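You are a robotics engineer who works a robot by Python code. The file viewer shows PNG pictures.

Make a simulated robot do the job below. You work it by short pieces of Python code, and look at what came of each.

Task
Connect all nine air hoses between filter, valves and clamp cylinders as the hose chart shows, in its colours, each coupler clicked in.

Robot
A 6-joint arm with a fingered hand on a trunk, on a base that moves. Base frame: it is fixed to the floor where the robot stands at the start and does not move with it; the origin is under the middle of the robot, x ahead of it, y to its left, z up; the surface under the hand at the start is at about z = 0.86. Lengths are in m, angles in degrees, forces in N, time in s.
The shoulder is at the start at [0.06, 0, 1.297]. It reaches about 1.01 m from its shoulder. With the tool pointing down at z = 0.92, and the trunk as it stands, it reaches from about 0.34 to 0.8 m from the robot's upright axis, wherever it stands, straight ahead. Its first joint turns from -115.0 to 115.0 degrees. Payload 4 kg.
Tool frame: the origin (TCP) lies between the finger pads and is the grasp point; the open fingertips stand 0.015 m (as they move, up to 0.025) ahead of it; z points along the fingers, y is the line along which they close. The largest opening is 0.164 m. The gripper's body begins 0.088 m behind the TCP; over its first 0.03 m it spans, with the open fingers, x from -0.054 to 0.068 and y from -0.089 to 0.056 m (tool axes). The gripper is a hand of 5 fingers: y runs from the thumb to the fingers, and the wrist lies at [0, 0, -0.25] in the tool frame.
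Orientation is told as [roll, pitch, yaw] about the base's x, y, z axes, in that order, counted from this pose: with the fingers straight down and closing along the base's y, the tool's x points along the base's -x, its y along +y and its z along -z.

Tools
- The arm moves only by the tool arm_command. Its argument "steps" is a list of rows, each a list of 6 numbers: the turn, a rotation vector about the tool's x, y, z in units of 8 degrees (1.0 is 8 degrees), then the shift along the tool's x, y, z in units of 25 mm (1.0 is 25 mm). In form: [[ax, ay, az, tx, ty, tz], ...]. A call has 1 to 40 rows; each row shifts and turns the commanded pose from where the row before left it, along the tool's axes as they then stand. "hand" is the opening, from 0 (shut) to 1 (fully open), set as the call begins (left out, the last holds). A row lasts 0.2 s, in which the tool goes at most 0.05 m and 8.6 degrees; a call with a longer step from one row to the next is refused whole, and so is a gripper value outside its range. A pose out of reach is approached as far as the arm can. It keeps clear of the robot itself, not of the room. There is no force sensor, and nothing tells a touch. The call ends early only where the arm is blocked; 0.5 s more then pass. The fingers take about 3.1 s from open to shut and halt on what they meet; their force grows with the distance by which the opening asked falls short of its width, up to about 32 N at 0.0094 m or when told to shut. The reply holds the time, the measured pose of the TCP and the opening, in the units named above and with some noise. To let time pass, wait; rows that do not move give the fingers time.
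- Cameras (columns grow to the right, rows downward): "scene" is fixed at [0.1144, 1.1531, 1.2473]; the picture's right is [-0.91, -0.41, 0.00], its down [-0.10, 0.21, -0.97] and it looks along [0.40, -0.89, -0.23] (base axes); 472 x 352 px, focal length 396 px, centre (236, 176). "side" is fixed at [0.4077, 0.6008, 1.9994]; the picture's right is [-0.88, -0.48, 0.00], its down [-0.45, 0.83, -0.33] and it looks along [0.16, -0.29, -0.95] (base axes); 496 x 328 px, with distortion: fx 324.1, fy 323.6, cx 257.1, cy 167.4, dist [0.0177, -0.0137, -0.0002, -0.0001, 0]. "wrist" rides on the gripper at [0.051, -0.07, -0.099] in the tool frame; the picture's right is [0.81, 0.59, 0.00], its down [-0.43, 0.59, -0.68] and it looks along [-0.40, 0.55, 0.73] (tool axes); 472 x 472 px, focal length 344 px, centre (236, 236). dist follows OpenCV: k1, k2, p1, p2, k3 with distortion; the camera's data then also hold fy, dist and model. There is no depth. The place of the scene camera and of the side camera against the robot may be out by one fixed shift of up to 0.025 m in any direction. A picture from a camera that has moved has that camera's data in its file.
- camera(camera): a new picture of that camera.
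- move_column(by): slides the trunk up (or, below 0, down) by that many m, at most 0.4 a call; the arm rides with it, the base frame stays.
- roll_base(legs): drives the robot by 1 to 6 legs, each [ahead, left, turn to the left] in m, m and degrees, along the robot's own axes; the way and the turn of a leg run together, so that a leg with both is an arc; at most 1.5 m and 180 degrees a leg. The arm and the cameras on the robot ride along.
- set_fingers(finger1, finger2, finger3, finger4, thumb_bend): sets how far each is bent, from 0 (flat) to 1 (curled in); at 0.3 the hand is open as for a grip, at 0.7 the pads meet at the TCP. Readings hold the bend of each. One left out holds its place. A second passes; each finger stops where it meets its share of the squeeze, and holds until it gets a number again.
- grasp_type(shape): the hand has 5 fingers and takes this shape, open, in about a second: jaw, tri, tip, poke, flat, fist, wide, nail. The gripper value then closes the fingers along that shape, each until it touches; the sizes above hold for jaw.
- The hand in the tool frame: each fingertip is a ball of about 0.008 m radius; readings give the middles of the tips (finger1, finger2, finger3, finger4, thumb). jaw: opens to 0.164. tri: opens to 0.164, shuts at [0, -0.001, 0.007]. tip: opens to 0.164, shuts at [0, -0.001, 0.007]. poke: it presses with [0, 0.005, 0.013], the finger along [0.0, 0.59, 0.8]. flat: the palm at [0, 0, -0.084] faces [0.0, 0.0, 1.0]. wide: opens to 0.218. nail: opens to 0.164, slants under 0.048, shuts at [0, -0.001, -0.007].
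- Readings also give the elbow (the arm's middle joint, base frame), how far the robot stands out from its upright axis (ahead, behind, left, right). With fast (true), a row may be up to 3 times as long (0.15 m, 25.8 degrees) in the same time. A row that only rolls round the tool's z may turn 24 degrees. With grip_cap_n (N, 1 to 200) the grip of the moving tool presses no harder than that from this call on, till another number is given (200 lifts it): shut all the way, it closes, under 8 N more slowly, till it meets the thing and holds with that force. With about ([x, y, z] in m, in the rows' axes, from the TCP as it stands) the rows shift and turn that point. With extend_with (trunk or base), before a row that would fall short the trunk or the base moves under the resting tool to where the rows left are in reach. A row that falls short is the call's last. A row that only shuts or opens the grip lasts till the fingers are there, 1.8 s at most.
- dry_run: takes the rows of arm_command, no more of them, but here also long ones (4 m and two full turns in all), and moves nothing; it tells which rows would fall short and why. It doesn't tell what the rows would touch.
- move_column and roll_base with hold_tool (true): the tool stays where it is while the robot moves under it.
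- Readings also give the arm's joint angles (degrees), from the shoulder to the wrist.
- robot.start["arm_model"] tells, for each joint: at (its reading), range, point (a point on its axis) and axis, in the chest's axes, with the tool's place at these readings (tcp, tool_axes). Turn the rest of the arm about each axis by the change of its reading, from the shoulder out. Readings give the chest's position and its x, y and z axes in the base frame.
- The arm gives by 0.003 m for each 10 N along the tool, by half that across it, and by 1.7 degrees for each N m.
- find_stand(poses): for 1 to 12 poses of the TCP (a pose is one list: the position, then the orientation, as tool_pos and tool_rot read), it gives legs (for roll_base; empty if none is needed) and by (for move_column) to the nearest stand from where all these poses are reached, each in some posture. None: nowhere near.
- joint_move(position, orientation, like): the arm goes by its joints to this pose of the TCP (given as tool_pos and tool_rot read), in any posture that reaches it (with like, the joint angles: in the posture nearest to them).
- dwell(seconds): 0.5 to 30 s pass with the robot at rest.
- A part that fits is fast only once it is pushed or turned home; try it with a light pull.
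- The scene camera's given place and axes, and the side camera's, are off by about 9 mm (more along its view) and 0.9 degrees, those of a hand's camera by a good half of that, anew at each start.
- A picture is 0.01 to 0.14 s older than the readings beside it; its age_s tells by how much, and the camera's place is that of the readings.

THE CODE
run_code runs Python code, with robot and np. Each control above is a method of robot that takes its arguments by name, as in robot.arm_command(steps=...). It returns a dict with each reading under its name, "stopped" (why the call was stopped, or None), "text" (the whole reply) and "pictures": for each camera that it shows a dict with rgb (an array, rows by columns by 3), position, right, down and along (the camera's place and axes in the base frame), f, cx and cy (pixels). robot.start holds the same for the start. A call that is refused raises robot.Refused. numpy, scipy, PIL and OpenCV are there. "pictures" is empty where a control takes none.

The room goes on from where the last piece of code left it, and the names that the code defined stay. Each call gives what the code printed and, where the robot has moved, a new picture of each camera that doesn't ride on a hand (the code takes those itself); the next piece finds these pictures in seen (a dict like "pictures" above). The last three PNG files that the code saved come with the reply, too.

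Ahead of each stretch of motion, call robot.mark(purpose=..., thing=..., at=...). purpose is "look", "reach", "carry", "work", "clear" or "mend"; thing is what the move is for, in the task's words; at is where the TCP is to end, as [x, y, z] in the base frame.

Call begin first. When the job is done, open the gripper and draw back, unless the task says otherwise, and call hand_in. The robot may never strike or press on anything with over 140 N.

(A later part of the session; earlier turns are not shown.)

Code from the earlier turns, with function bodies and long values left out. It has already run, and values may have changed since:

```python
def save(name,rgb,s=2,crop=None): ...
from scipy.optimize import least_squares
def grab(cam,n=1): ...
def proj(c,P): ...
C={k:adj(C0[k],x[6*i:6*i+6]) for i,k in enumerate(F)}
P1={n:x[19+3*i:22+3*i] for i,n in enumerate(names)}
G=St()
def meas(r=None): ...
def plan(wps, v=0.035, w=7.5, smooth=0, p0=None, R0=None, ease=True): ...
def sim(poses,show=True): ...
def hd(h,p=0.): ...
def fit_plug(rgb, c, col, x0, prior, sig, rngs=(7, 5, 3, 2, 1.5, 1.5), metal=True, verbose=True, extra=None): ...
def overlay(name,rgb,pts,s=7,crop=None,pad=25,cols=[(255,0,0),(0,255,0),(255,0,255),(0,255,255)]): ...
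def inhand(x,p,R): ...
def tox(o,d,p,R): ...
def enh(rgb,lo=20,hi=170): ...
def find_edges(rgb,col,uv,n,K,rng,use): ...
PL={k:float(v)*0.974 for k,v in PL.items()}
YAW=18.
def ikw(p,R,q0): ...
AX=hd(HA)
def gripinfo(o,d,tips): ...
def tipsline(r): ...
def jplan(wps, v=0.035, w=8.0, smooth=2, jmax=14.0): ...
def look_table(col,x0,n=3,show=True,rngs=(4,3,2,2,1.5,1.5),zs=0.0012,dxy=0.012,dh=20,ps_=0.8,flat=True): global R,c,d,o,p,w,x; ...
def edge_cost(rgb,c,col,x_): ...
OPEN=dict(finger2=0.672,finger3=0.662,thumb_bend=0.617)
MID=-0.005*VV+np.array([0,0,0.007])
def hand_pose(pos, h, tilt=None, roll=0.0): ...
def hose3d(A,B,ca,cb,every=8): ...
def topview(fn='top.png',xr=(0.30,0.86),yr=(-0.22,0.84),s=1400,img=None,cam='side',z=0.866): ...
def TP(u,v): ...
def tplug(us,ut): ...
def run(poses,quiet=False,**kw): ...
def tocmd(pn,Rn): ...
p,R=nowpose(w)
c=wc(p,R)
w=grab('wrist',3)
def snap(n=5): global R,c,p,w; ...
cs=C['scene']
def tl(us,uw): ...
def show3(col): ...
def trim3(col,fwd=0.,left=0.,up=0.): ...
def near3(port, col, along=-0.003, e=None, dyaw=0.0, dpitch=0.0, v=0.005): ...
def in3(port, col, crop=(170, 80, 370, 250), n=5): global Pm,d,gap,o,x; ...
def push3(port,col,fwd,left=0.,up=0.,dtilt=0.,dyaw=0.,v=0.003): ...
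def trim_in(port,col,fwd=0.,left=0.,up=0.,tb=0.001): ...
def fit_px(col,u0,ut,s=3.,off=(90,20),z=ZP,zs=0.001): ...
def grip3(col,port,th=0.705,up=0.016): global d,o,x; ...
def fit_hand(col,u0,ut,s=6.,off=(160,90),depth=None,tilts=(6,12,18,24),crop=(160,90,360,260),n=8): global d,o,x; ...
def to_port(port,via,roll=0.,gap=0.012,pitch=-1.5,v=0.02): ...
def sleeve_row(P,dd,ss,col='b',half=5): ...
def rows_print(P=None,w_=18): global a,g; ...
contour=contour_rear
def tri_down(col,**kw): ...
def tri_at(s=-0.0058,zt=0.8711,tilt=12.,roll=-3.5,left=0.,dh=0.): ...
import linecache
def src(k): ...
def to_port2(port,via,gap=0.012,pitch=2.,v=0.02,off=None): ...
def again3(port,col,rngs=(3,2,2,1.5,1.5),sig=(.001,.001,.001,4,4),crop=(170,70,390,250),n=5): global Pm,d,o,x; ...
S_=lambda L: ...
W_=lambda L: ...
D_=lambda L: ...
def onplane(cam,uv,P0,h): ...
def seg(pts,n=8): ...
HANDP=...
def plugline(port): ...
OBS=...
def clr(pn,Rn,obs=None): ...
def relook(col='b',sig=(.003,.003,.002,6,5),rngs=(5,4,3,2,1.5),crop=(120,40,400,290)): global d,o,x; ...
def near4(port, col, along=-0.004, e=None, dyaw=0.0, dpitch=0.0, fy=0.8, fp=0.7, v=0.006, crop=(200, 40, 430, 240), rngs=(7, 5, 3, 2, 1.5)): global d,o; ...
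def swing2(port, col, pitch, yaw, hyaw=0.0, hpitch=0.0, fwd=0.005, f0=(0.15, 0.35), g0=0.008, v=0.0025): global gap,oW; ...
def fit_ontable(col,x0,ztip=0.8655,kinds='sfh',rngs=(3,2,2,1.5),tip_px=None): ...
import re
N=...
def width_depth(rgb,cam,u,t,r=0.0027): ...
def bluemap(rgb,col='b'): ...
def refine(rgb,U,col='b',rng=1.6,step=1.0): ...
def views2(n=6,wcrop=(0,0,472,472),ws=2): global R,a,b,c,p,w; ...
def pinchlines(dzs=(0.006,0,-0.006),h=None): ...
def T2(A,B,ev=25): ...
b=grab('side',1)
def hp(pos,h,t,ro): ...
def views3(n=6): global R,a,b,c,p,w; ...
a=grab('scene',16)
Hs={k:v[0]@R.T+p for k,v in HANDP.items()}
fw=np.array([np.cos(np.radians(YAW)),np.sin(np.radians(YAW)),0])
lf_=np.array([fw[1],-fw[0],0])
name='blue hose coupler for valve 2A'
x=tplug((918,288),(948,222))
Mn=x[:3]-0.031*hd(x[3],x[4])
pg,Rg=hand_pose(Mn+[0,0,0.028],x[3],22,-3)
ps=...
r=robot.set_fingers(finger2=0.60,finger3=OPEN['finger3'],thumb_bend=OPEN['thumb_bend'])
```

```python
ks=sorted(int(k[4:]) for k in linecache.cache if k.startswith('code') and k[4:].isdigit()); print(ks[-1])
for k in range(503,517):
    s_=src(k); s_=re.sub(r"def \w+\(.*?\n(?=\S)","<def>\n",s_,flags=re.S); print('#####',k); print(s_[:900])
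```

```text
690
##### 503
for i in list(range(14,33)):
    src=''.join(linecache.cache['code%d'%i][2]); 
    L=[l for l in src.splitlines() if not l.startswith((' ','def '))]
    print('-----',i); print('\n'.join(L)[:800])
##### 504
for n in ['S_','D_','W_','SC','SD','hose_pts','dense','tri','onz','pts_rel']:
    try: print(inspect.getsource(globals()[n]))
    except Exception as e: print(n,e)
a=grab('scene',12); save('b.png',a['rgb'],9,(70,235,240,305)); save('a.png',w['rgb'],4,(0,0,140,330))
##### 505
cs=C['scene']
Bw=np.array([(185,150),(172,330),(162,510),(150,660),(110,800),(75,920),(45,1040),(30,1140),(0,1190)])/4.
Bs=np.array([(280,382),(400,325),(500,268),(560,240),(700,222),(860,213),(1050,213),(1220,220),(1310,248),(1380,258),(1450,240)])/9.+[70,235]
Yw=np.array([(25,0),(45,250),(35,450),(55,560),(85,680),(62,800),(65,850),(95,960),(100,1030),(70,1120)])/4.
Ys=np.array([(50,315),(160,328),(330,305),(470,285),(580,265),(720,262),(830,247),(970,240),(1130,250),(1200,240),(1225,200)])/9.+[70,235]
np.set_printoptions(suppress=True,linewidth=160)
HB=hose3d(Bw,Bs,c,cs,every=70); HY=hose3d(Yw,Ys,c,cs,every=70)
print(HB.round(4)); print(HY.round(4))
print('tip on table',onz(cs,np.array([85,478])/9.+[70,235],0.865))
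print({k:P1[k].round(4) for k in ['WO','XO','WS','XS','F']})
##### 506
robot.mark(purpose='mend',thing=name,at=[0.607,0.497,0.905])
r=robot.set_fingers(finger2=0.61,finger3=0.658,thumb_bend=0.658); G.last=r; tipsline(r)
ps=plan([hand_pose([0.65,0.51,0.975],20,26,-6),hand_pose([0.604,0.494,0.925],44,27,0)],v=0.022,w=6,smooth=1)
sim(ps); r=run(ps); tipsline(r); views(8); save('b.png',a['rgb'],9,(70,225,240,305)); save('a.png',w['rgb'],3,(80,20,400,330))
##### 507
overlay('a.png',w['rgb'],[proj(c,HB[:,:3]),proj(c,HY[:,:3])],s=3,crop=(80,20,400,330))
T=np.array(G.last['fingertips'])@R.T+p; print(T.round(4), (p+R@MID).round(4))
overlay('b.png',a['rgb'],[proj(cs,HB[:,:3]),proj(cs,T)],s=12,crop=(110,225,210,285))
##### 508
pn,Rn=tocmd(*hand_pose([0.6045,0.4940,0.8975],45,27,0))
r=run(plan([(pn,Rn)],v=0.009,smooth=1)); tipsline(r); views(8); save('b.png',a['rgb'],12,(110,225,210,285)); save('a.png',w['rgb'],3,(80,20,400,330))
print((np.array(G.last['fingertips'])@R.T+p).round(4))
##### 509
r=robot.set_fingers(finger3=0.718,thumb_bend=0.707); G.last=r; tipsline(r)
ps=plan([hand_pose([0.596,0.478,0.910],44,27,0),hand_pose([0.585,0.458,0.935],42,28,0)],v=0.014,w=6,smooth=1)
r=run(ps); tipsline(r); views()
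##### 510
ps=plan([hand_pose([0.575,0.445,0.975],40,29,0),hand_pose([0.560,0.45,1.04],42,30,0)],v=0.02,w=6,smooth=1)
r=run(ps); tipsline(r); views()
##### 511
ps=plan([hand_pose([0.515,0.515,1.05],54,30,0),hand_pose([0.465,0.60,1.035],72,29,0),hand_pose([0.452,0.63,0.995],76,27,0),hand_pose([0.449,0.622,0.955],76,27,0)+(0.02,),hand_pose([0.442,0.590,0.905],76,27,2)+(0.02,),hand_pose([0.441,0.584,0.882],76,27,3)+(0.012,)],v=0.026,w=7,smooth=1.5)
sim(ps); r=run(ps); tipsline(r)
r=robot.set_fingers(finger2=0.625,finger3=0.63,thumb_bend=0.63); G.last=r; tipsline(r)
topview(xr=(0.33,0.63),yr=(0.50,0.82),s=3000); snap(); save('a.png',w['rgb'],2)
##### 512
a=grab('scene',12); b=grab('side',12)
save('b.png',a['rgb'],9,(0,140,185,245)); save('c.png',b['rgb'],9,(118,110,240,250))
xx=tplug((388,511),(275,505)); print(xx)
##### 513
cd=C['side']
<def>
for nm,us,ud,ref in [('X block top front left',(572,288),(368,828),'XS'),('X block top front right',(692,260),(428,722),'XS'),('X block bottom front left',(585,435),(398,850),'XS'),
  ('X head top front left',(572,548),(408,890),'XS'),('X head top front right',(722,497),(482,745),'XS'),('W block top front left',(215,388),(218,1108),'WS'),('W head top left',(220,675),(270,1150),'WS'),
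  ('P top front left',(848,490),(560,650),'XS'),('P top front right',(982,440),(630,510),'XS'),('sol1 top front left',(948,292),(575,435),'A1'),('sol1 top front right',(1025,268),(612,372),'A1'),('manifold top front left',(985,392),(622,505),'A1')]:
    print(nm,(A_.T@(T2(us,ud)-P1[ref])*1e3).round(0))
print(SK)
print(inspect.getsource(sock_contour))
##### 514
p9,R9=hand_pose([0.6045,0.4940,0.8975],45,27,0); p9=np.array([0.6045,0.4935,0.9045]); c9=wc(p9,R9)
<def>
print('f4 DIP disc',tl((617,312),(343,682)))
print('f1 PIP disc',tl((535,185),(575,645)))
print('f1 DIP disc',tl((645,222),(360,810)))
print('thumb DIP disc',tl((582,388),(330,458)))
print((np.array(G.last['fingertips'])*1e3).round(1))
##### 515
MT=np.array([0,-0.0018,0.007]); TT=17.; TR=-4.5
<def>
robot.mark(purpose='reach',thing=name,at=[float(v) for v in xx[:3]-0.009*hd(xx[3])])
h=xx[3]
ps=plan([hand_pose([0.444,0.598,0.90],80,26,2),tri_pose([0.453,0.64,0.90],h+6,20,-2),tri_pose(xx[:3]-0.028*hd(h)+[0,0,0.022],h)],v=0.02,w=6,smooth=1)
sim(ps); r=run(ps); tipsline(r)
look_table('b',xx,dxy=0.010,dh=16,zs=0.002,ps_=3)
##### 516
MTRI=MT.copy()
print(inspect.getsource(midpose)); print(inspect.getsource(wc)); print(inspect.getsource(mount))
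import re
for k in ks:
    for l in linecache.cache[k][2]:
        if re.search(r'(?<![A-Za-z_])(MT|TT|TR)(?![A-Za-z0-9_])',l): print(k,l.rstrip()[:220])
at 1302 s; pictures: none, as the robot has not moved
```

```python
kk=[k for k in ks if 'astride(' in src(k) and "'WS'" in src(k)]; k1=kk[-1]; print(kk)
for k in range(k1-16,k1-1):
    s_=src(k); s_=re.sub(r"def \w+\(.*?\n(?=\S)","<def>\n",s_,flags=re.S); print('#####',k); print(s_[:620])
def fit_low(col,x0,kinds='sfhcne',rngs=(3,2,2,1.5)):
    # coupler whose lowest point touches the table
    sc=np.array([1e-3,1e-3,1e-3,1,1]); y=x0.copy()
    def low(z):
        pi_=np.radians(z[4]); return min(z[2]+s*np.sin(pi_)-r_*np.cos(pi_) for s,r_ in ((PL['s_ch'],PL['rs']),(PL['s_col'],PL['rc']),(PL['s_tip']-0.0005,PL['rn'])))
    for rng in rngs:
        uv,n_,K=contour(c,y[:3],hd(*y[3:])); pts,W=find_edges(w['rgb'],col,uv,n_,K,rng,kinds)
        def f(z):
            z=z*sc; u,nn,_=contour(c,z[:3],hd(*z[3:])); e=((u-pts)*nn).sum(1)*W/0.4; e=e/np.sqrt(np.sqrt(1+(e/2)**2))
            return np.r_[e,(low(z)-0.8612)/0.0001,(z-x0)/[.004,.004,.003,6,6]]
        y=least_squares(f,y/sc).x*sc
    return y
y=fit_low('b',x); print(y.round(4),'neck z %.4f'%(y[:3]-0.030*hd(*y[3:]))[2])
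```

```text
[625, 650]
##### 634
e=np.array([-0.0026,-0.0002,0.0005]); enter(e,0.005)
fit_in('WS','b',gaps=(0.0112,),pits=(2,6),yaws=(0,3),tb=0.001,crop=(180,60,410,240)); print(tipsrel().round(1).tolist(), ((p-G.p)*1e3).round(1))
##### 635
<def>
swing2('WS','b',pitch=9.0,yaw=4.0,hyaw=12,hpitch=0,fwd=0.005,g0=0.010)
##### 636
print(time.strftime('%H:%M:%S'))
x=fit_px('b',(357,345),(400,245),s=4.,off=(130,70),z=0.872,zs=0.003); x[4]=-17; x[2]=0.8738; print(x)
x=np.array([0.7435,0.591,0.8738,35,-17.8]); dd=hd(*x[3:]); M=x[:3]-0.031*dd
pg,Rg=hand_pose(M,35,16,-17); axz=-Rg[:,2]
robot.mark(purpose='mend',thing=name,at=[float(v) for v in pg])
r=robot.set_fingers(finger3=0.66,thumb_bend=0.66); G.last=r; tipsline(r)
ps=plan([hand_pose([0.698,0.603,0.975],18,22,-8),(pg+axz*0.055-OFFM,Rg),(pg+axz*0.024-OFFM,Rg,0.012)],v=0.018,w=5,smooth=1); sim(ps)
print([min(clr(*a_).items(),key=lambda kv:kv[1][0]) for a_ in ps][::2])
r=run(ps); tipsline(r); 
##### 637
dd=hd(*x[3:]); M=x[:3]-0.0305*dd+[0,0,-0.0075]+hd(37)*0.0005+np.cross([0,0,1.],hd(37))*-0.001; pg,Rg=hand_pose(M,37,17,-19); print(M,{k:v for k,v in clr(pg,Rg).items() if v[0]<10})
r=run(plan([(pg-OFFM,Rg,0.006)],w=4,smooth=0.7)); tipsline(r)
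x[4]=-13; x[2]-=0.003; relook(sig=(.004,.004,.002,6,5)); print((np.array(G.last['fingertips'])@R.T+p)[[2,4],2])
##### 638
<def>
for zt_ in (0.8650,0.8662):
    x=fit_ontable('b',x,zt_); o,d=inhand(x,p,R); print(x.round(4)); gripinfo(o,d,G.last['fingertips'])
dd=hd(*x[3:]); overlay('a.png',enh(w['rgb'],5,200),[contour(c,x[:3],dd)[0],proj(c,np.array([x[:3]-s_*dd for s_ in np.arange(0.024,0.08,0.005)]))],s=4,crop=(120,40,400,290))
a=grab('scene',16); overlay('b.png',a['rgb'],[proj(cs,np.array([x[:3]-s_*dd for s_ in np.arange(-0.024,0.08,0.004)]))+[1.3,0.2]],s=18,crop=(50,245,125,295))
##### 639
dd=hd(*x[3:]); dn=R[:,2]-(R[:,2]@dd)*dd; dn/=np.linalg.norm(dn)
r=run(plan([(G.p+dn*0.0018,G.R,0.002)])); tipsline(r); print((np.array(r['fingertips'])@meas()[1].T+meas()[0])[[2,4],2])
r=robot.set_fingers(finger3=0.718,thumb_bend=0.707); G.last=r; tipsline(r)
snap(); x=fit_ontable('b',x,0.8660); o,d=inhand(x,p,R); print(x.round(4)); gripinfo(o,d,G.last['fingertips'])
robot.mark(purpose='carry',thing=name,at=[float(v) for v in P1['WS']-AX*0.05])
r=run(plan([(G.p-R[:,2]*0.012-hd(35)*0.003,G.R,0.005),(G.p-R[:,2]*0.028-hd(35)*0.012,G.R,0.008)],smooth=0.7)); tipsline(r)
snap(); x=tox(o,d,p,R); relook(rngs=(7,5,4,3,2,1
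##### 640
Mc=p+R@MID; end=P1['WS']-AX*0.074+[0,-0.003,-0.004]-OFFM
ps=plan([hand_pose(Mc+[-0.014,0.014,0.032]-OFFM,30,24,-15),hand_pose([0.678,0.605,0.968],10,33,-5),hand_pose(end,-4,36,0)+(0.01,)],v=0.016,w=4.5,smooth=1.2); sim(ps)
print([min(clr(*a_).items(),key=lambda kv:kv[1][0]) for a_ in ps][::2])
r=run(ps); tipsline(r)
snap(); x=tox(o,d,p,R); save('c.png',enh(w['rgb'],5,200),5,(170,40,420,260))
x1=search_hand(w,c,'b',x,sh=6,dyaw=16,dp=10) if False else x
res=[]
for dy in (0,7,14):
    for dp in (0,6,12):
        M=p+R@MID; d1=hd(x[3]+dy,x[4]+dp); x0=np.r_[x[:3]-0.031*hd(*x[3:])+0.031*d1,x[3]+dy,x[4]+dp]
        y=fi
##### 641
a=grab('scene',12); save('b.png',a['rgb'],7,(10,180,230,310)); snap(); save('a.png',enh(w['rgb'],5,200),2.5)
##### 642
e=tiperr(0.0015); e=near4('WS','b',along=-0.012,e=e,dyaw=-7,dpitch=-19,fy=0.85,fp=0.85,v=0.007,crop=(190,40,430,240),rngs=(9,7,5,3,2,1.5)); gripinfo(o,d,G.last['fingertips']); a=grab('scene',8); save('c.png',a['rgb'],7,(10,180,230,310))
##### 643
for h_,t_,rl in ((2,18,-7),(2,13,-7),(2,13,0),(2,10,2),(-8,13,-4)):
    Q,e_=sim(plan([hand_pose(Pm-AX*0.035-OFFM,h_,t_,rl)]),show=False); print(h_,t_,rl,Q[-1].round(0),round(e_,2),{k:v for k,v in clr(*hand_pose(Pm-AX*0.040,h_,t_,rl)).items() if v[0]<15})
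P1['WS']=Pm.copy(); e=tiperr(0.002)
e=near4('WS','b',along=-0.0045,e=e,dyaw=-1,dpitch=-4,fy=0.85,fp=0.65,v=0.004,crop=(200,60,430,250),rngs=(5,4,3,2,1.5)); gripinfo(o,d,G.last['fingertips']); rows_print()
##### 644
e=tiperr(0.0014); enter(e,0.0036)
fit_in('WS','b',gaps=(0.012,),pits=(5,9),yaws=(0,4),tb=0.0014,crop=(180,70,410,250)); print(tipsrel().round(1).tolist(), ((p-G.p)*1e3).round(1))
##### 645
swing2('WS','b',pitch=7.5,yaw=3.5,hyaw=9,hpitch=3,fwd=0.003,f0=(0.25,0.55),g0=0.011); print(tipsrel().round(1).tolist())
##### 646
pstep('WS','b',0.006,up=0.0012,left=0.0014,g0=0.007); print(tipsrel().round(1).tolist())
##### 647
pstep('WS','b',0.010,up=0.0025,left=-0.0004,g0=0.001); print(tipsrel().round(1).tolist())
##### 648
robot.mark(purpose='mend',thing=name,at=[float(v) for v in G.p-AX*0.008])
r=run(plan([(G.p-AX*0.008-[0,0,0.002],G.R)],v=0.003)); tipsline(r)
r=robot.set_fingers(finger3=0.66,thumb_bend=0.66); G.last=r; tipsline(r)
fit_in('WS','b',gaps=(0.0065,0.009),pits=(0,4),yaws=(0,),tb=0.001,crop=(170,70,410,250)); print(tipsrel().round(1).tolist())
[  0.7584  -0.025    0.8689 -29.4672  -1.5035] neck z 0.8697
at 1302 s; pictures: none, as the robot has not moved
```

```python
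x=y.copy(); M=x[:3]-0.0308*hd(x[3]); M[2]=0.8692
pg,Rg=tocmd(*hand_pose(M,x[3]+2,22,2)); pg=pg+[0,0,0.0008]
r=run(plan([(pg+[0,0,0.009],Rg,0.008),(pg,Rg,0.004)],smooth=1)); tipsline(r)
snap(6); x=fit_low('b',x,rngs=(5,4,3,2,1.5)); o,d=inhand(x,p,R); print(x.round(4),'pinch',(p+R@MID).round(4),(np.array(G.last['fingertips'])@R.T+p)[[2,4],2].round(4)); gripinfo(o,d,G.last['fingertips'])
dd=hd(*x[3:]); overlay('a.png',enh(w['rgb'],5,170),[contour(c,x[:3],dd)[0],proj(c,np.array([x[:3]-s_*dd for s_ in np.arange(0.024,0.08,0.005)]))],s=4,crop=(110,60,400,300))
a=grab('scene',16); overlay('b.png',a['rgb'],[proj(cs,np.array([x[:3]-s_*dd for s_ in np.arange(-0.024,0.1,0.01)]))],s=22,crop=(195,185,250,220))
```

```text
t 1303.9 stopped None pos [0.7312, -0.0106, 0.879] err mm [ 0.4 -0.9  2.9] deg [ 0.4 -0.3 -0.3] q [3.6, 47.6, 0.0, 83.1, -14.7, 28.8, 108.2]
t 1303.9 bend [1.0, 0.6, 0.67, 0.84, 0.66] f2 [17.3 22.6  7.1] f3 [-8.5 13.2  6.4] th [  0.5 -16.    6.4] f3-th 30.6
[  0.7584  -0.0241   0.8689 -29.8499  -1.5187] pinch [ 0.7315 -0.0101  0.8712] [0.8708 0.8718]
f2 s -5.4 left -16.5 up 12.1 (20.4); f3 s -30.9 left -16.6 up 1.7 (16.7); th s -32.5 left 13.9 up 1.5 (14.0); 
a.png crop (110, 60, 400, 300) s 4
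b.png crop (195, 185, 250, 220) s 22
at 1306 s; pictures: scene, side, a.png, b.png
```

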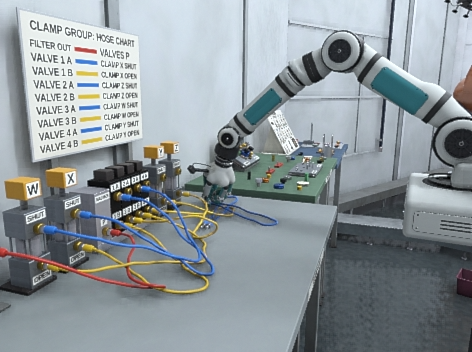

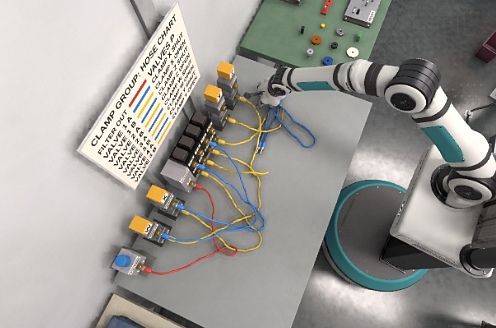

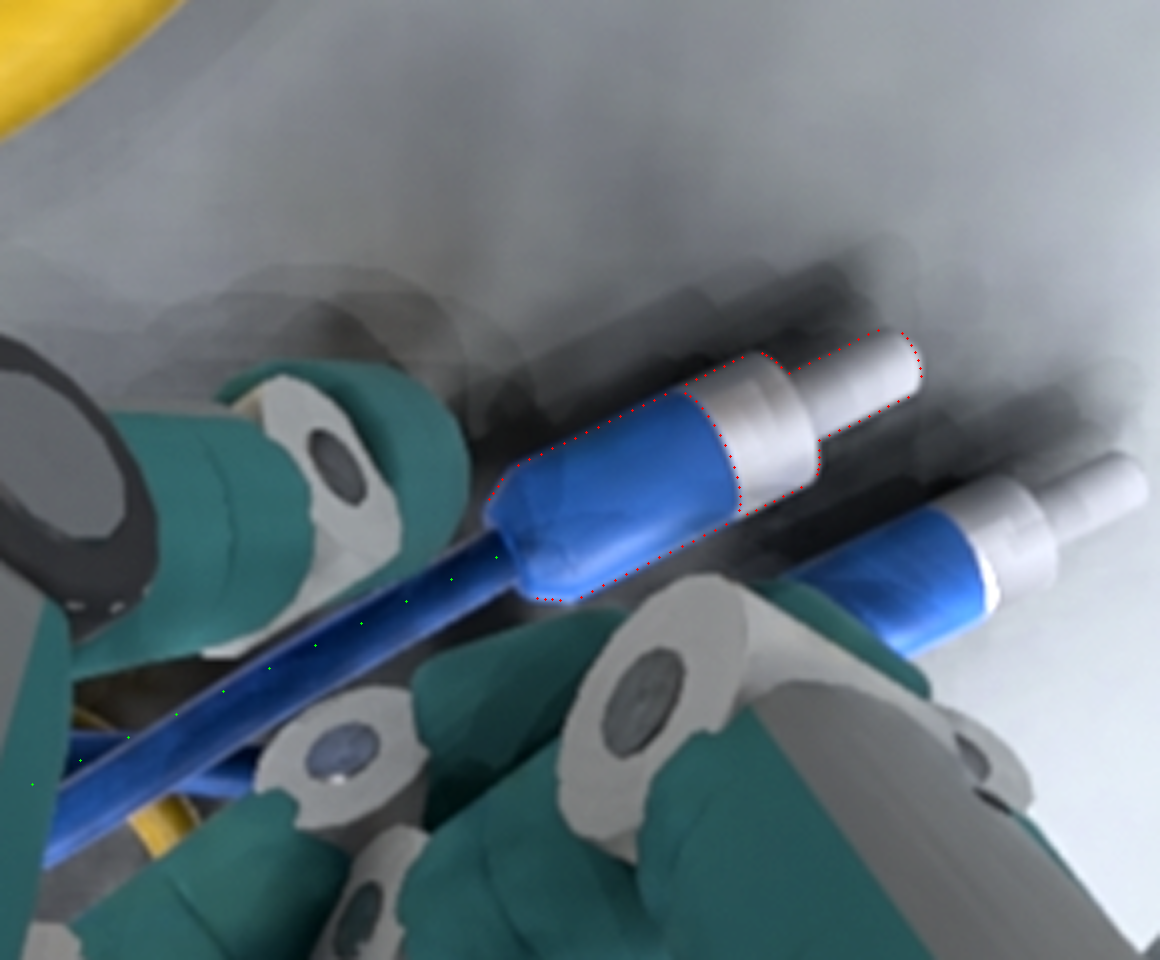

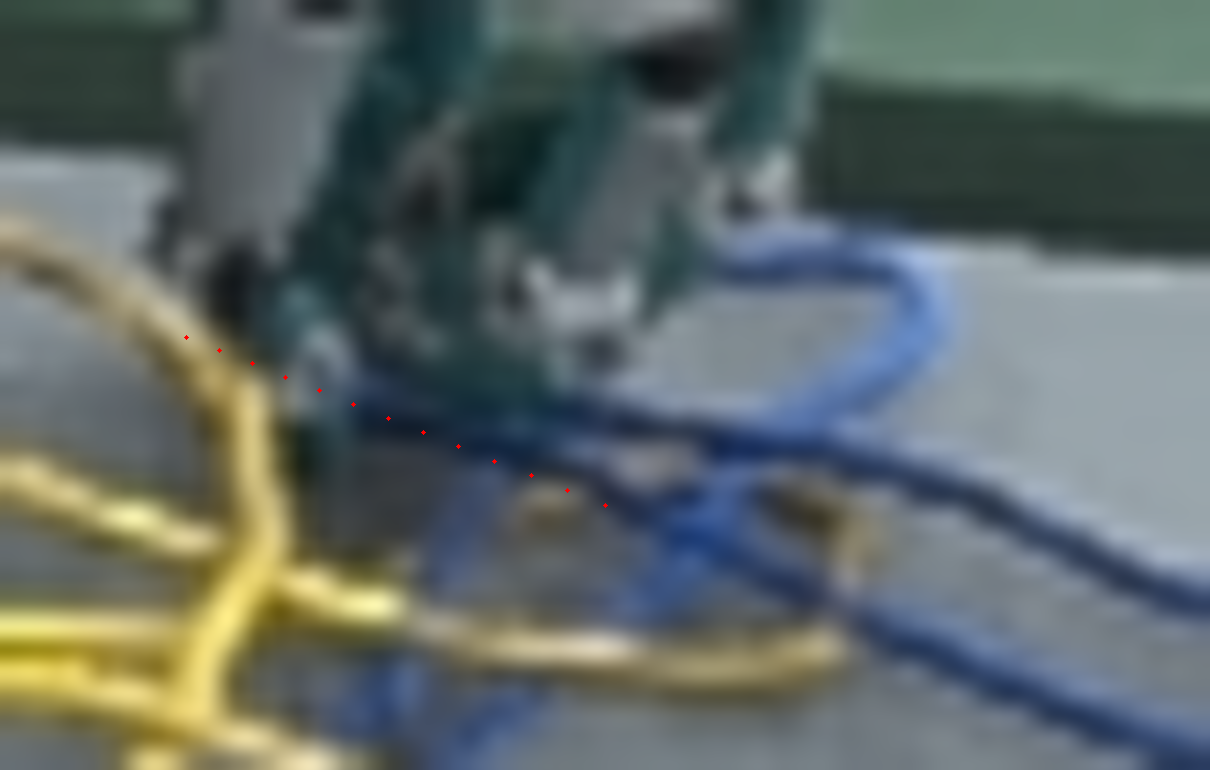

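```python
lf=np.cross([0,0,1.],hd(x[3]))
r=run(plan([(G.p+lf*0.001+[0,0,-0.0028],G.R,0.002)])); print((np.array(r['fingertips'])@meas()[1].T+meas()[0])[[2,4],2])
r=robot.set_fingers(finger3=0.718,thumb_bend=0.707); G.last=r; tipsline(r)
snap(); x=fit_low('b',x,rngs=(4,3,2,1.5)); o,d=inhand(x,p,R); print(x.round(4),(np.array(G.last['fingertips'])@R.T+p)[[2,4],2].round(4)); gripinfo(o,d,G.last['fingertips'])
robot.mark(purpose='carry',thing=name,at=[float(v) for v in P1['A2']-AX*0.04])
r=run(plan([(G.p+[0,0,0.016],G.R,0.005)],smooth=0.5)); tipsline(r)
snap(); x=tox(o,d,p,R); relook(rngs=(7,5,4,3,2,1.5),crop=(110,60,400,300))
```

```text
t 1306.1 stopped None pos [0.7324, -0.0104, 0.8776] err mm [ 1.1 -1.6  4.3] deg [ 0.3 -0.3 -0.3] q [3.5, 48.0, 0.0, 82.8, -14.9, 28.9, 108.4]
[0.86962449 0.87054045]
t 1307.2 bend [1.0, 0.6, 0.69, 0.84, 0.77] f2 [17.3 22.6  7.1] f3 [-3.6  8.9  6.1] th [-0.3 -8.6  9. ] f3-th 18.0
[  0.7587  -0.0231   0.8709 -34.2883 -14.6823] [0.8727 0.87  ]
f2 s -4.5 left -16.3 up 9.2 (18.7); f3 s -25.0 left -12.4 up -4.5 (13.1); th s -27.4 left 5.2 up -8.2 (9.7); 
t 1308.5 stopped None pos [0.7339, -0.0112, 0.8905] err mm [ 2.6 -2.4  1.2] deg [ 0.5 -0.4 -0.1] q [3.6, 46.5, 0.0, 83.3, -14.1, 29.7, 107.5]
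t 1308.5 bend [1.0, 0.6, 0.69, 0.84, 0.76] f2 [17.3 22.6  7.1] f3 [-3.8  8.8  7.1] th [ -0.4 -10.3   8.4] f3-th 19.4
fit [ 0.7624 -0.0237  0.8788] [-26.2 -10.2] {'s': (28, -0.03), 'f': (15, 0.12), 'h': (6, 0.11), 'c': (14, -0.14), 'n': (19, 0.51), 'e': (9, -0.2), 't': (7, -0.03)} sd [0.04 0.23 0.31 0.22 0.31]
[[-10.1, -17.5, 11.7], [-30.6, -10.1, -1.0], [-31.9, 9.2, -2.7]] [ 2.1 -1.5  1.2]
f2 s -10.1 left -17.0 up 12.5 (21.1); f3 s -30.6 left -10.2 up -0.6 (10.2); th s -31.9 left 9.1 up -3.1 (9.6); 
a.png crop (110, 60, 400, 300) s 4
at 1308 s; pictures: scene, side, a.png
```

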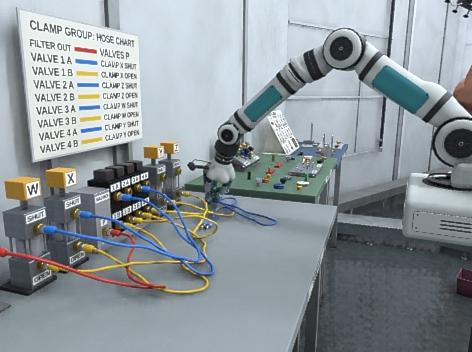

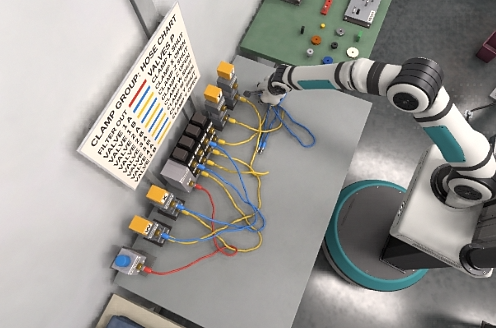

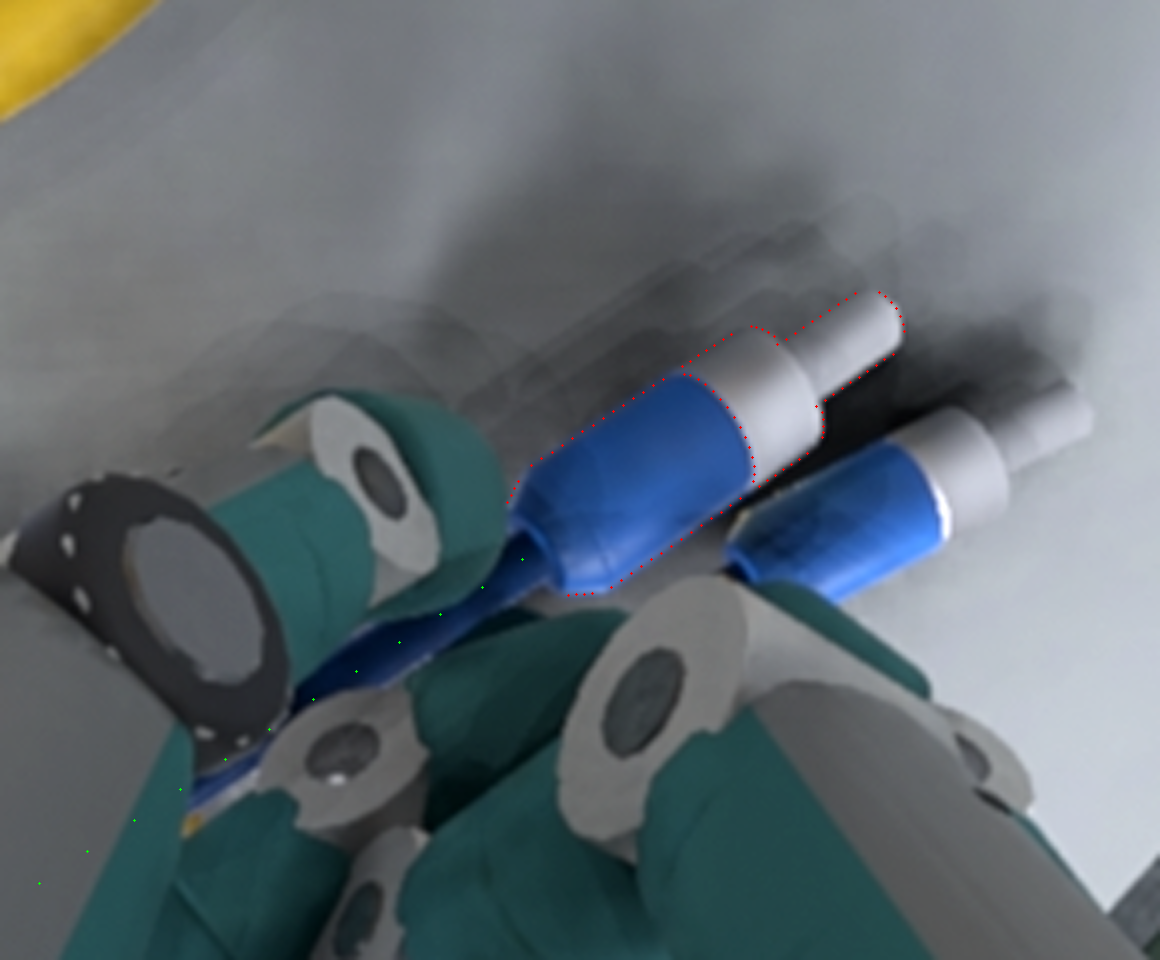

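```python
def refit(port=None,col='b',dys=(0,7,14),dps=(0,7,14),crop=(150,40,430,270)):
    # find the held coupler again after a carry: it may have pivoted about the pinch
    global x,o,d
    snap(); xx=tox(o,d,p,R); res=[]; Nk=xx[:3]-0.031*hd(*xx[3:])
    for dy in dys:
        for dp in dps:
            x0=np.r_[Nk+0.031*hd(xx[3]+dy,xx[4]+dp),xx[3]+dy,xx[4]+dp]
            y=fit_plug(w['rgb'],c,col,x0,x0,np.array([.003,.003,.003,8,8]),rngs=(6,4,3,2,1.5),verbose=False); res.append((edge_cost(w['rgb'],c,col,y),y))
    res.sort(key=lambda a_:a_[0]); print([(round(a_[0]),round(a_[1][3]),round(a_[1][4])) for a_ in res[:5]])
    o,d=inhand(res[0][1],p,R); again3(port,col,rngs=(2,1.5,1.5),crop=crop); gripinfo(o,d,G.last['fingertips'])
def wide(n=6,xr=(0.40,0.88),yr=(-0.2,0.45)):
    global a,b
    a=grab('scene',n); save('b.png',a['rgb'],7,(100,130,300,290)); b=grab('side',n); topview('top.png',xr=xr,yr=yr,s=1900,img=b['rgb'])
ps=plan([(*hp((0.730,-0.008,0.905),-27,22,2),0.012),hp((0.718,0.025,0.955),-22,22,1),hp((0.705,0.11,0.99),-12,22,0),hp((0.69,0.20,1.008),-5,22,0)],v=0.024,w=5,smooth=1.5); Q,e=sim(ps)
r=run(ps); tipsline(r); refit(dys=(-7,0,7,14),dps=(0,8,16)); wide()
```

```text
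rows 14 min [-14.  32.   0.  83. -15.  31.  98.] max [  3.  46.   0.  88. -11.  40. 108.] end [-14.  32.   0.  88. -11.  40.  99.] err 0.0 maxstep 2.3
t 1311.7 stopped None pos [0.6898, 0.1982, 1.0173] err mm [-0.4 -1.6  1.6] deg [ 0.3 -0.4 -0.3] q [-13.9, 31.3, 0.0, 88.7, -11.0, 39.2, 98.6]
t 1311.7 bend [1.0, 0.6, 0.69, 0.84, 0.76] f2 [17.3 22.6  7.1] f3 [-3.8  8.8  7.1] th [ -0.4 -10.3   8.4] f3-th 19.4
[(56, 5, 6), (56, 5, 5), (56, 5, 5), (56, 5, 5), (56, 5, 5)]
fit [0.7238 0.198  1.0085] [5.  5.4] {'s': (28, 0.03), 'f': (15, 0.01), 'h': (8, 0.01), 'c': (6, 0.12), 'n': (13, -0.01), 'e': (10, -0.15), 't': (4, 0.08)} sd [0.13 0.2  0.28 0.31 0.41]
inhand [27.3  6.5 20.8] tilt 16.7 yaw -7.4 cost 58.1 tips [[-11.5, -16.5, 11.9], [-33.2, -6.0, 4.7], [-31.9, 13.3, 2.5]]
a.png crop (150, 40, 430, 270) s 6
f2 s -11.5 left -16.6 up 11.8 (20.4); f3 s -33.2 left -6.0 up 4.7 (7.6); th s -31.9 left 13.3 up 2.6 (13.6);
at 1312 s; pictures: scene, side, a.png, b.png, top.png
```

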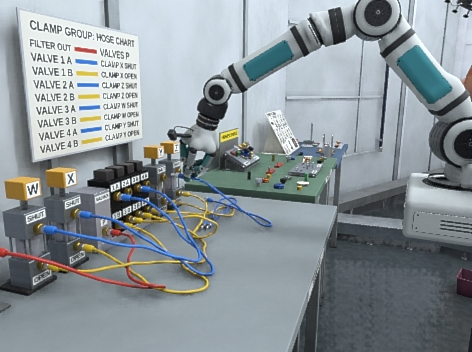

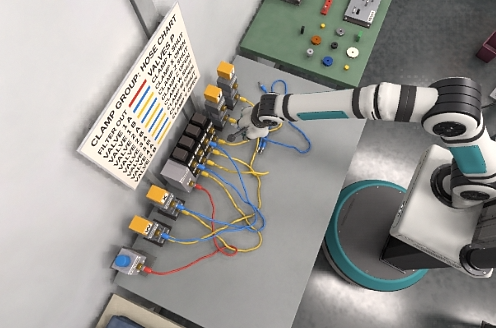

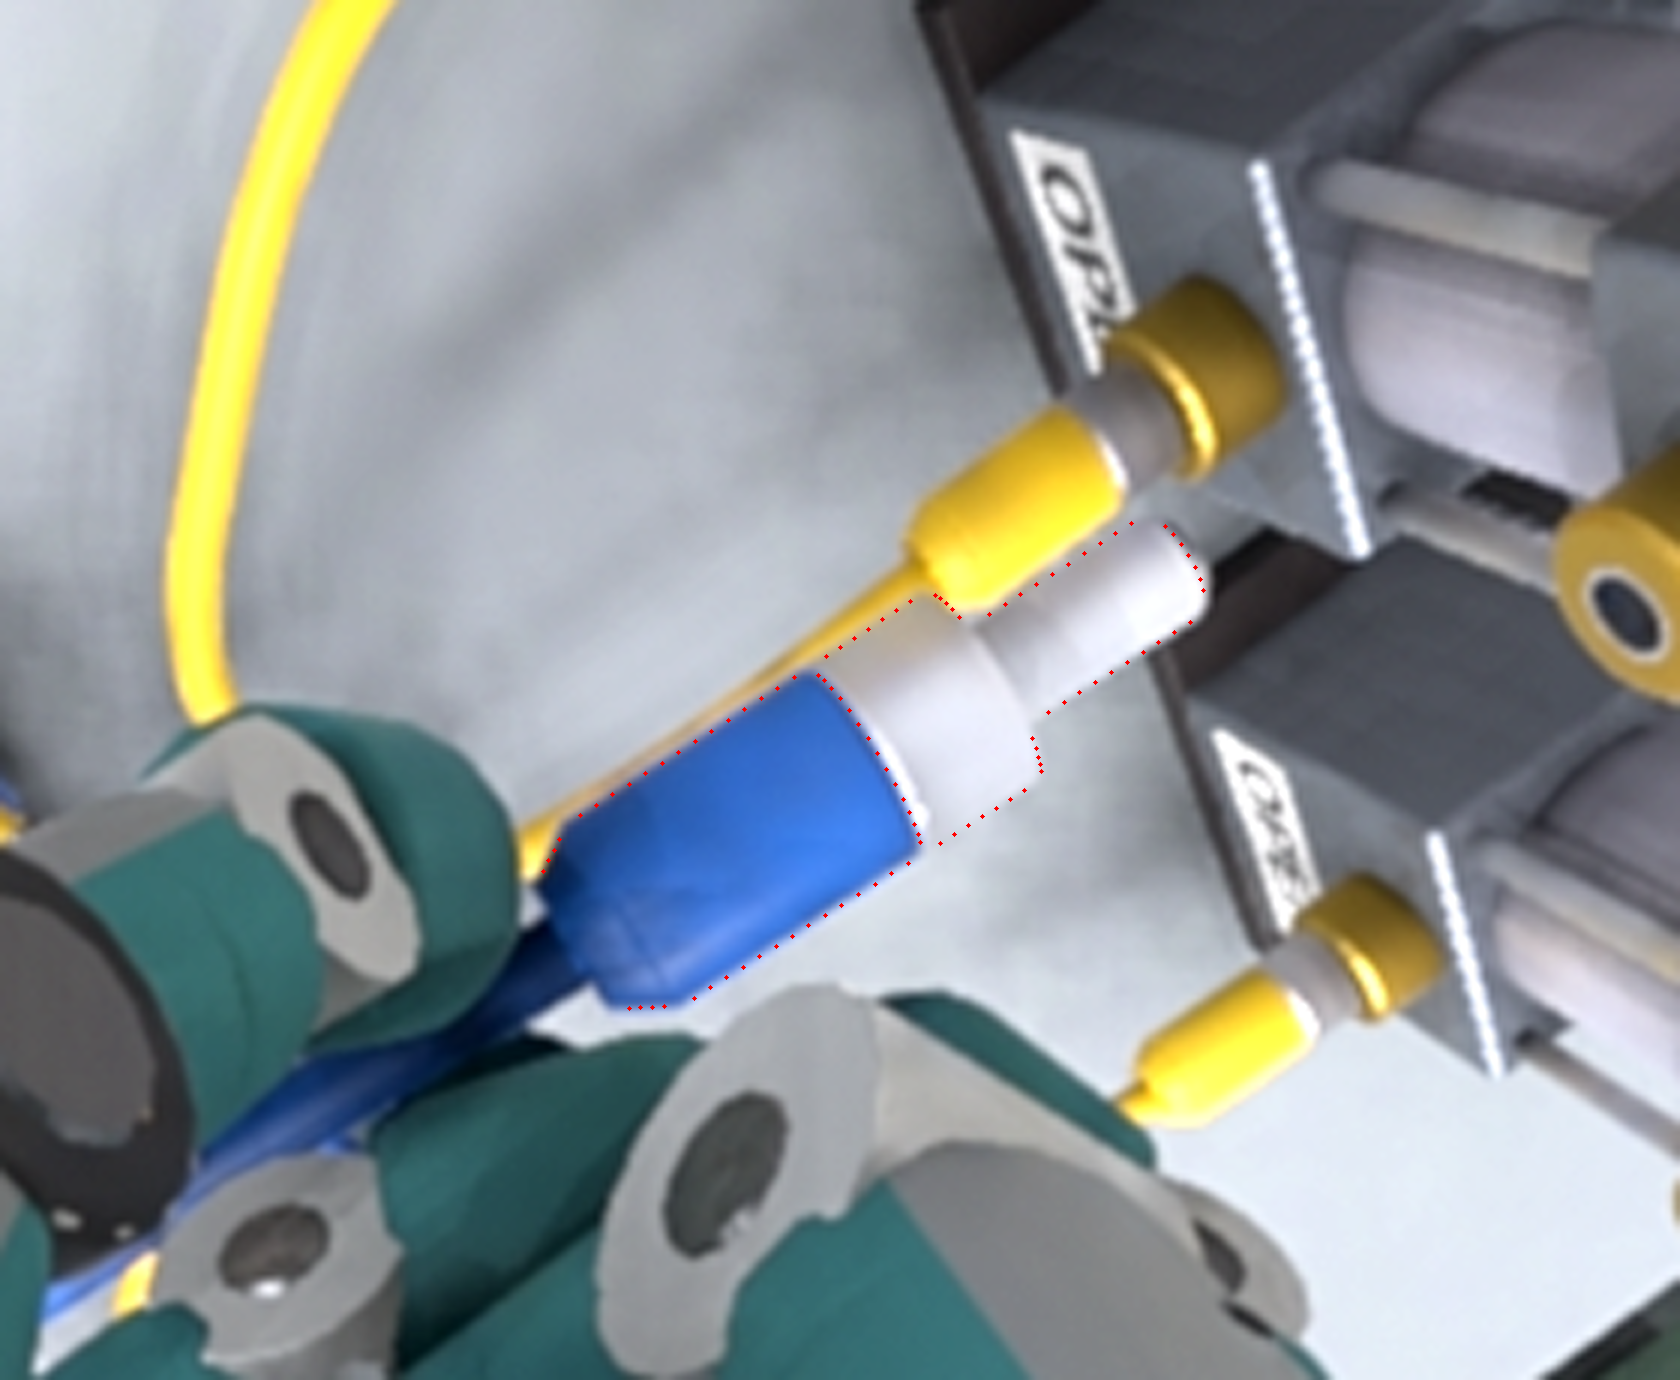

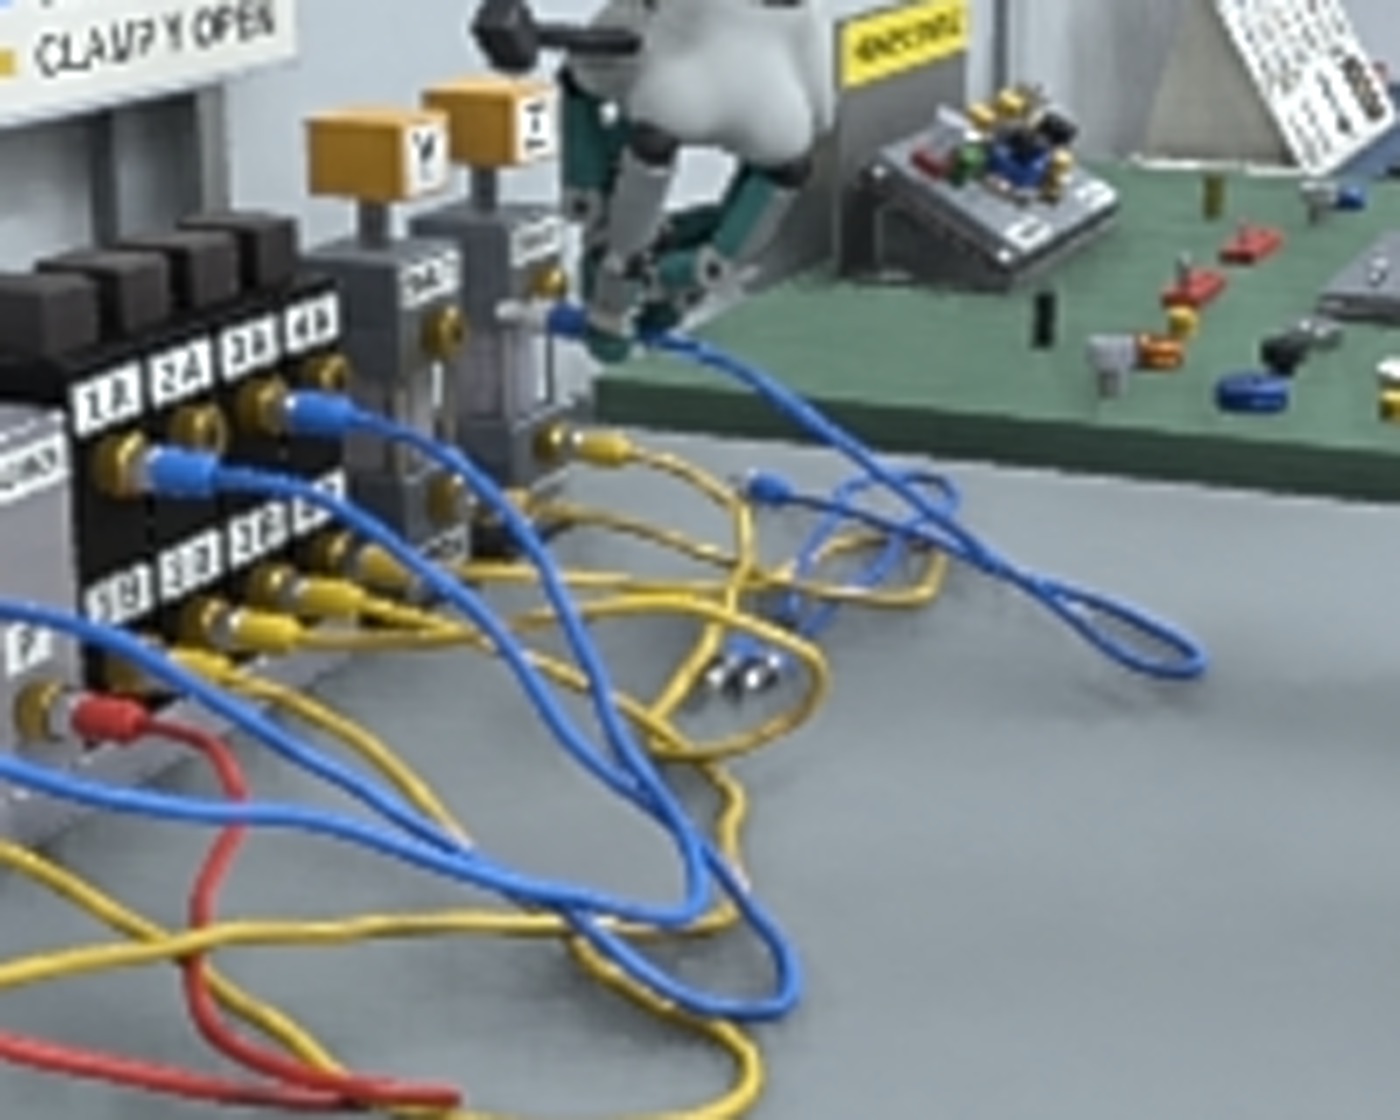

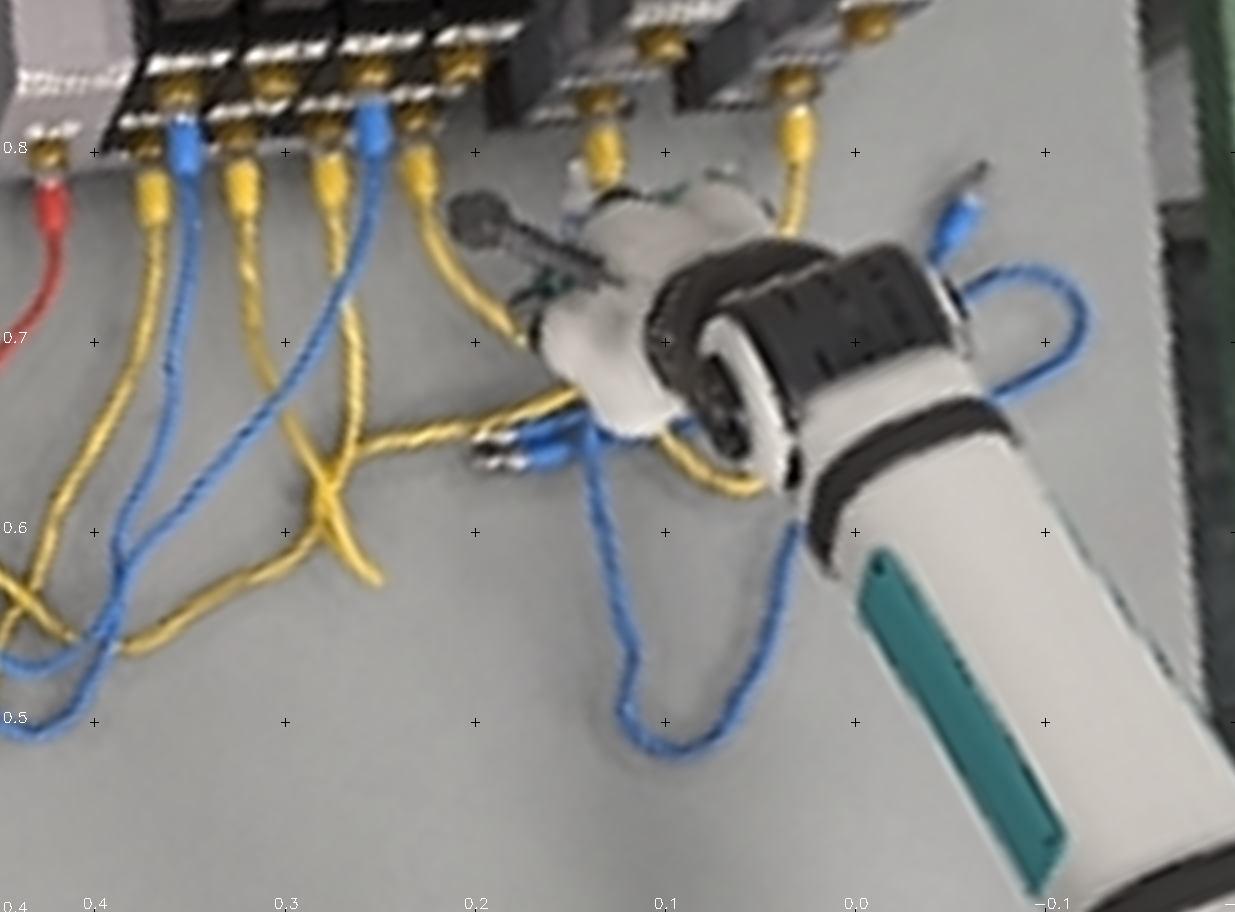

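```python
def TS(pts): return proj(C['side'],np.array([np.r_[TP(*u),0.866] for u in pts]))
H1A=hose3d(np.array([(215,472),(300,487),(360,520),(440,585),(510,660),(560,740),(620,790)])/7+[100,130],TS([(185,175),(180,260),(177,350),(170,420),(145,480),(122,530),(118,570)]),C['scene'],C['side'],every=10)[:,:3]
H3A=hose3d(np.array([(355,412),(420,435),(480,480),(540,560),(590,670),(640,770)])/7+[100,130],TS([(372,155),(368,220),(345,290),(305,365),(250,425),(190,500),(135,560)]),C['scene'],C['side'],every=10)[:,:3]
print(H1A[::3].round(3).tolist()); print(H3A[::3].round(3).tolist()); print({k:(v[0].shape,v[1]) for k,v in OBS.items()})
def plugobs(k): return (np.array([P1[k]-AX*s_ for s_ in np.arange(-0.008,0.03,0.004)]),0.008)
def face(k,half,z0,z1,back=0.012): 
    lf=np.cross([0,0,1.],AX); return (np.array([P1[k]+AX*back+lf*u+[0,0,z_-P1[k][2]] for u in np.arange(-half,half+1e-6,0.005) for z_ in np.arange(z0,z1,0.005)]),0.)
OBS2={'1Aplug':plugobs('A1'),'3Aplug':plugobs('A3'),'1Ahose':(H1A,0.0027),'3Ahose':(H3A,0.0027),'face':face('A2',0.09,0.95,1.03)}
for h_,t_,ro in ((-12,19,0),(-20,16,0),(-12,19,-8),(5,25,0)):
    for back in (0.075,0.055,0.038):
        pn,Rn=hp(P1['A2']-AX*back-[0,0,0.003],h_,t_,ro); q,e=ikw(pn,Rn,np.array(G.last['joint angles'])); print(h_,t_,ro,back,clr(pn,Rn,OBS2),q[5].round(0))
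```

```text
[[0.75, 0.378, 0.986], [0.728, 0.378, 0.986], [0.706, 0.379, 0.983], [0.688, 0.378, 0.976], [0.673, 0.377, 0.966], [0.656, 0.377, 0.957], [0.642, 0.376, 0.945], [0.625, 0.382, 0.935], [0.611, 0.387, 0.924], [0.594, 0.394, 0.914], [0.578, 0.394, 0.906]]
[[0.756, 0.289, 0.987], [0.734, 0.29, 0.983], [0.71, 0.295, 0.976], [0.687, 0.303, 0.968], [0.668, 0.312, 0.957], [0.64, 0.336, 0.951], [0.623, 0.35, 0.94], [0.607, 0.362, 0.93], [0.586, 0.381, 0.922], [0.577, 0.385, 0.909]]
{'XS': ((49, 3), 0.003), 'XSp': ((10, 3), 0.008), 'XOp': ((10, 3), 0.008), 'WOp': ((10, 3), 0.008), 'WSs': ((8, 3), 0.01), 'WO': ((33, 3), 0.003), 'XO': ((16, 3), 0.003), 'red2': ((51, 3), 0.003), 'face': ((399, 3), 0.0)}
-12 19 0 0.075 {'1Aplug': (32, 'th'), '3Aplug': (19, 'f2'), '1Ahose': (7, 'th'), '3Ahose': (4, 'f3'), 'face': (50, 'f1')} 52.0
-12 19 0 0.055 {'1Aplug': (13, 'th'), '3Aplug': (7, 'f2'), '1Ahose': (4, 'th'), '3Ahose': (4, 'f3'), 'face': (30, 'f1')} 55.0
-12 19 0 0.038 {'1Aplug': (0, 'th'), '3Aplug': (5, 'f2'), '1Ahose': (2, 'th'), '3Ahose': (5, 'f3'), 'face': (14, 'f1')} 57.0
-20 16 0 0.075 {'1Aplug': (27, 'th'), '3Aplug': (19, 'f2'), '1Ahose': (6, 'th'), '3Ahose': (4, 'f2'), 'face': (45, 'f1')} 59.0
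-20 16 0 0.055 {'1Aplug': (9, 'th'), '3Aplug': (5, 'f2'), '1Ahose': (4, 'th'), '3Ahose': (4, 'f2'), 'face': (25, 'f1')} 62.0
-20 16 0 0.038 {'1Aplug': (-2, 'th'), '3Aplug': (2, 'f2'), '1Ahose': (2, 'th'), '3Ahose': (7, 'f3'), 'face': (9, 'f1')} 65.0
-12 19 -8 0.075 {'1Aplug': (31, 'th'), '3Aplug': (20, 'f2'), '1Ahose': (3, 'th'), '3Ahose': (7, 'f3'), 'face': (47, 'f1')} 61.0
-12 19 -8 0.055 {'1Aplug': (12, 'th'), '3Aplug': (9, 'f2'), '1Ahose': (-1, 'th'), '3Ahose': (8, 'f3'), 'face': (27, 'f1')} 64.0
-12 19 -8 0.038 {'1Aplug': (-3, 'th'), '3Aplug': (8, 'f2'), '1Ahose': (-3, 'th'), '3Ahose': (9, 'f3'), 'face': (11, 'f1')} 67.0
5 25 0 0.075 {'1Aplug': (39, 'th'), '3Aplug': (20, 'f2'), '1Ahose': (11, 'th'), '3Ahose': (1, 'f3'), 'face': (50, 'f2')} 38.0
5 25 0 0.055 {'1Aplug': (22, 'th'), '3Aplug': (12, 'f2'), '1Ahose': (7, 'th'), '3Ahose': (0, 'f3'), 'face': (30, 'f2')} 40.0
5 25 0 0.038 {'1Aplug': (8, 'th'), '3Aplug': (10, 'f3'), '1Ahose': (4, 'th'), '3Ahose': (0, 'f3'), 'face': (13, 'f2')} 42.0
at 1312 s; pictures: none, as the robot has not moved
```

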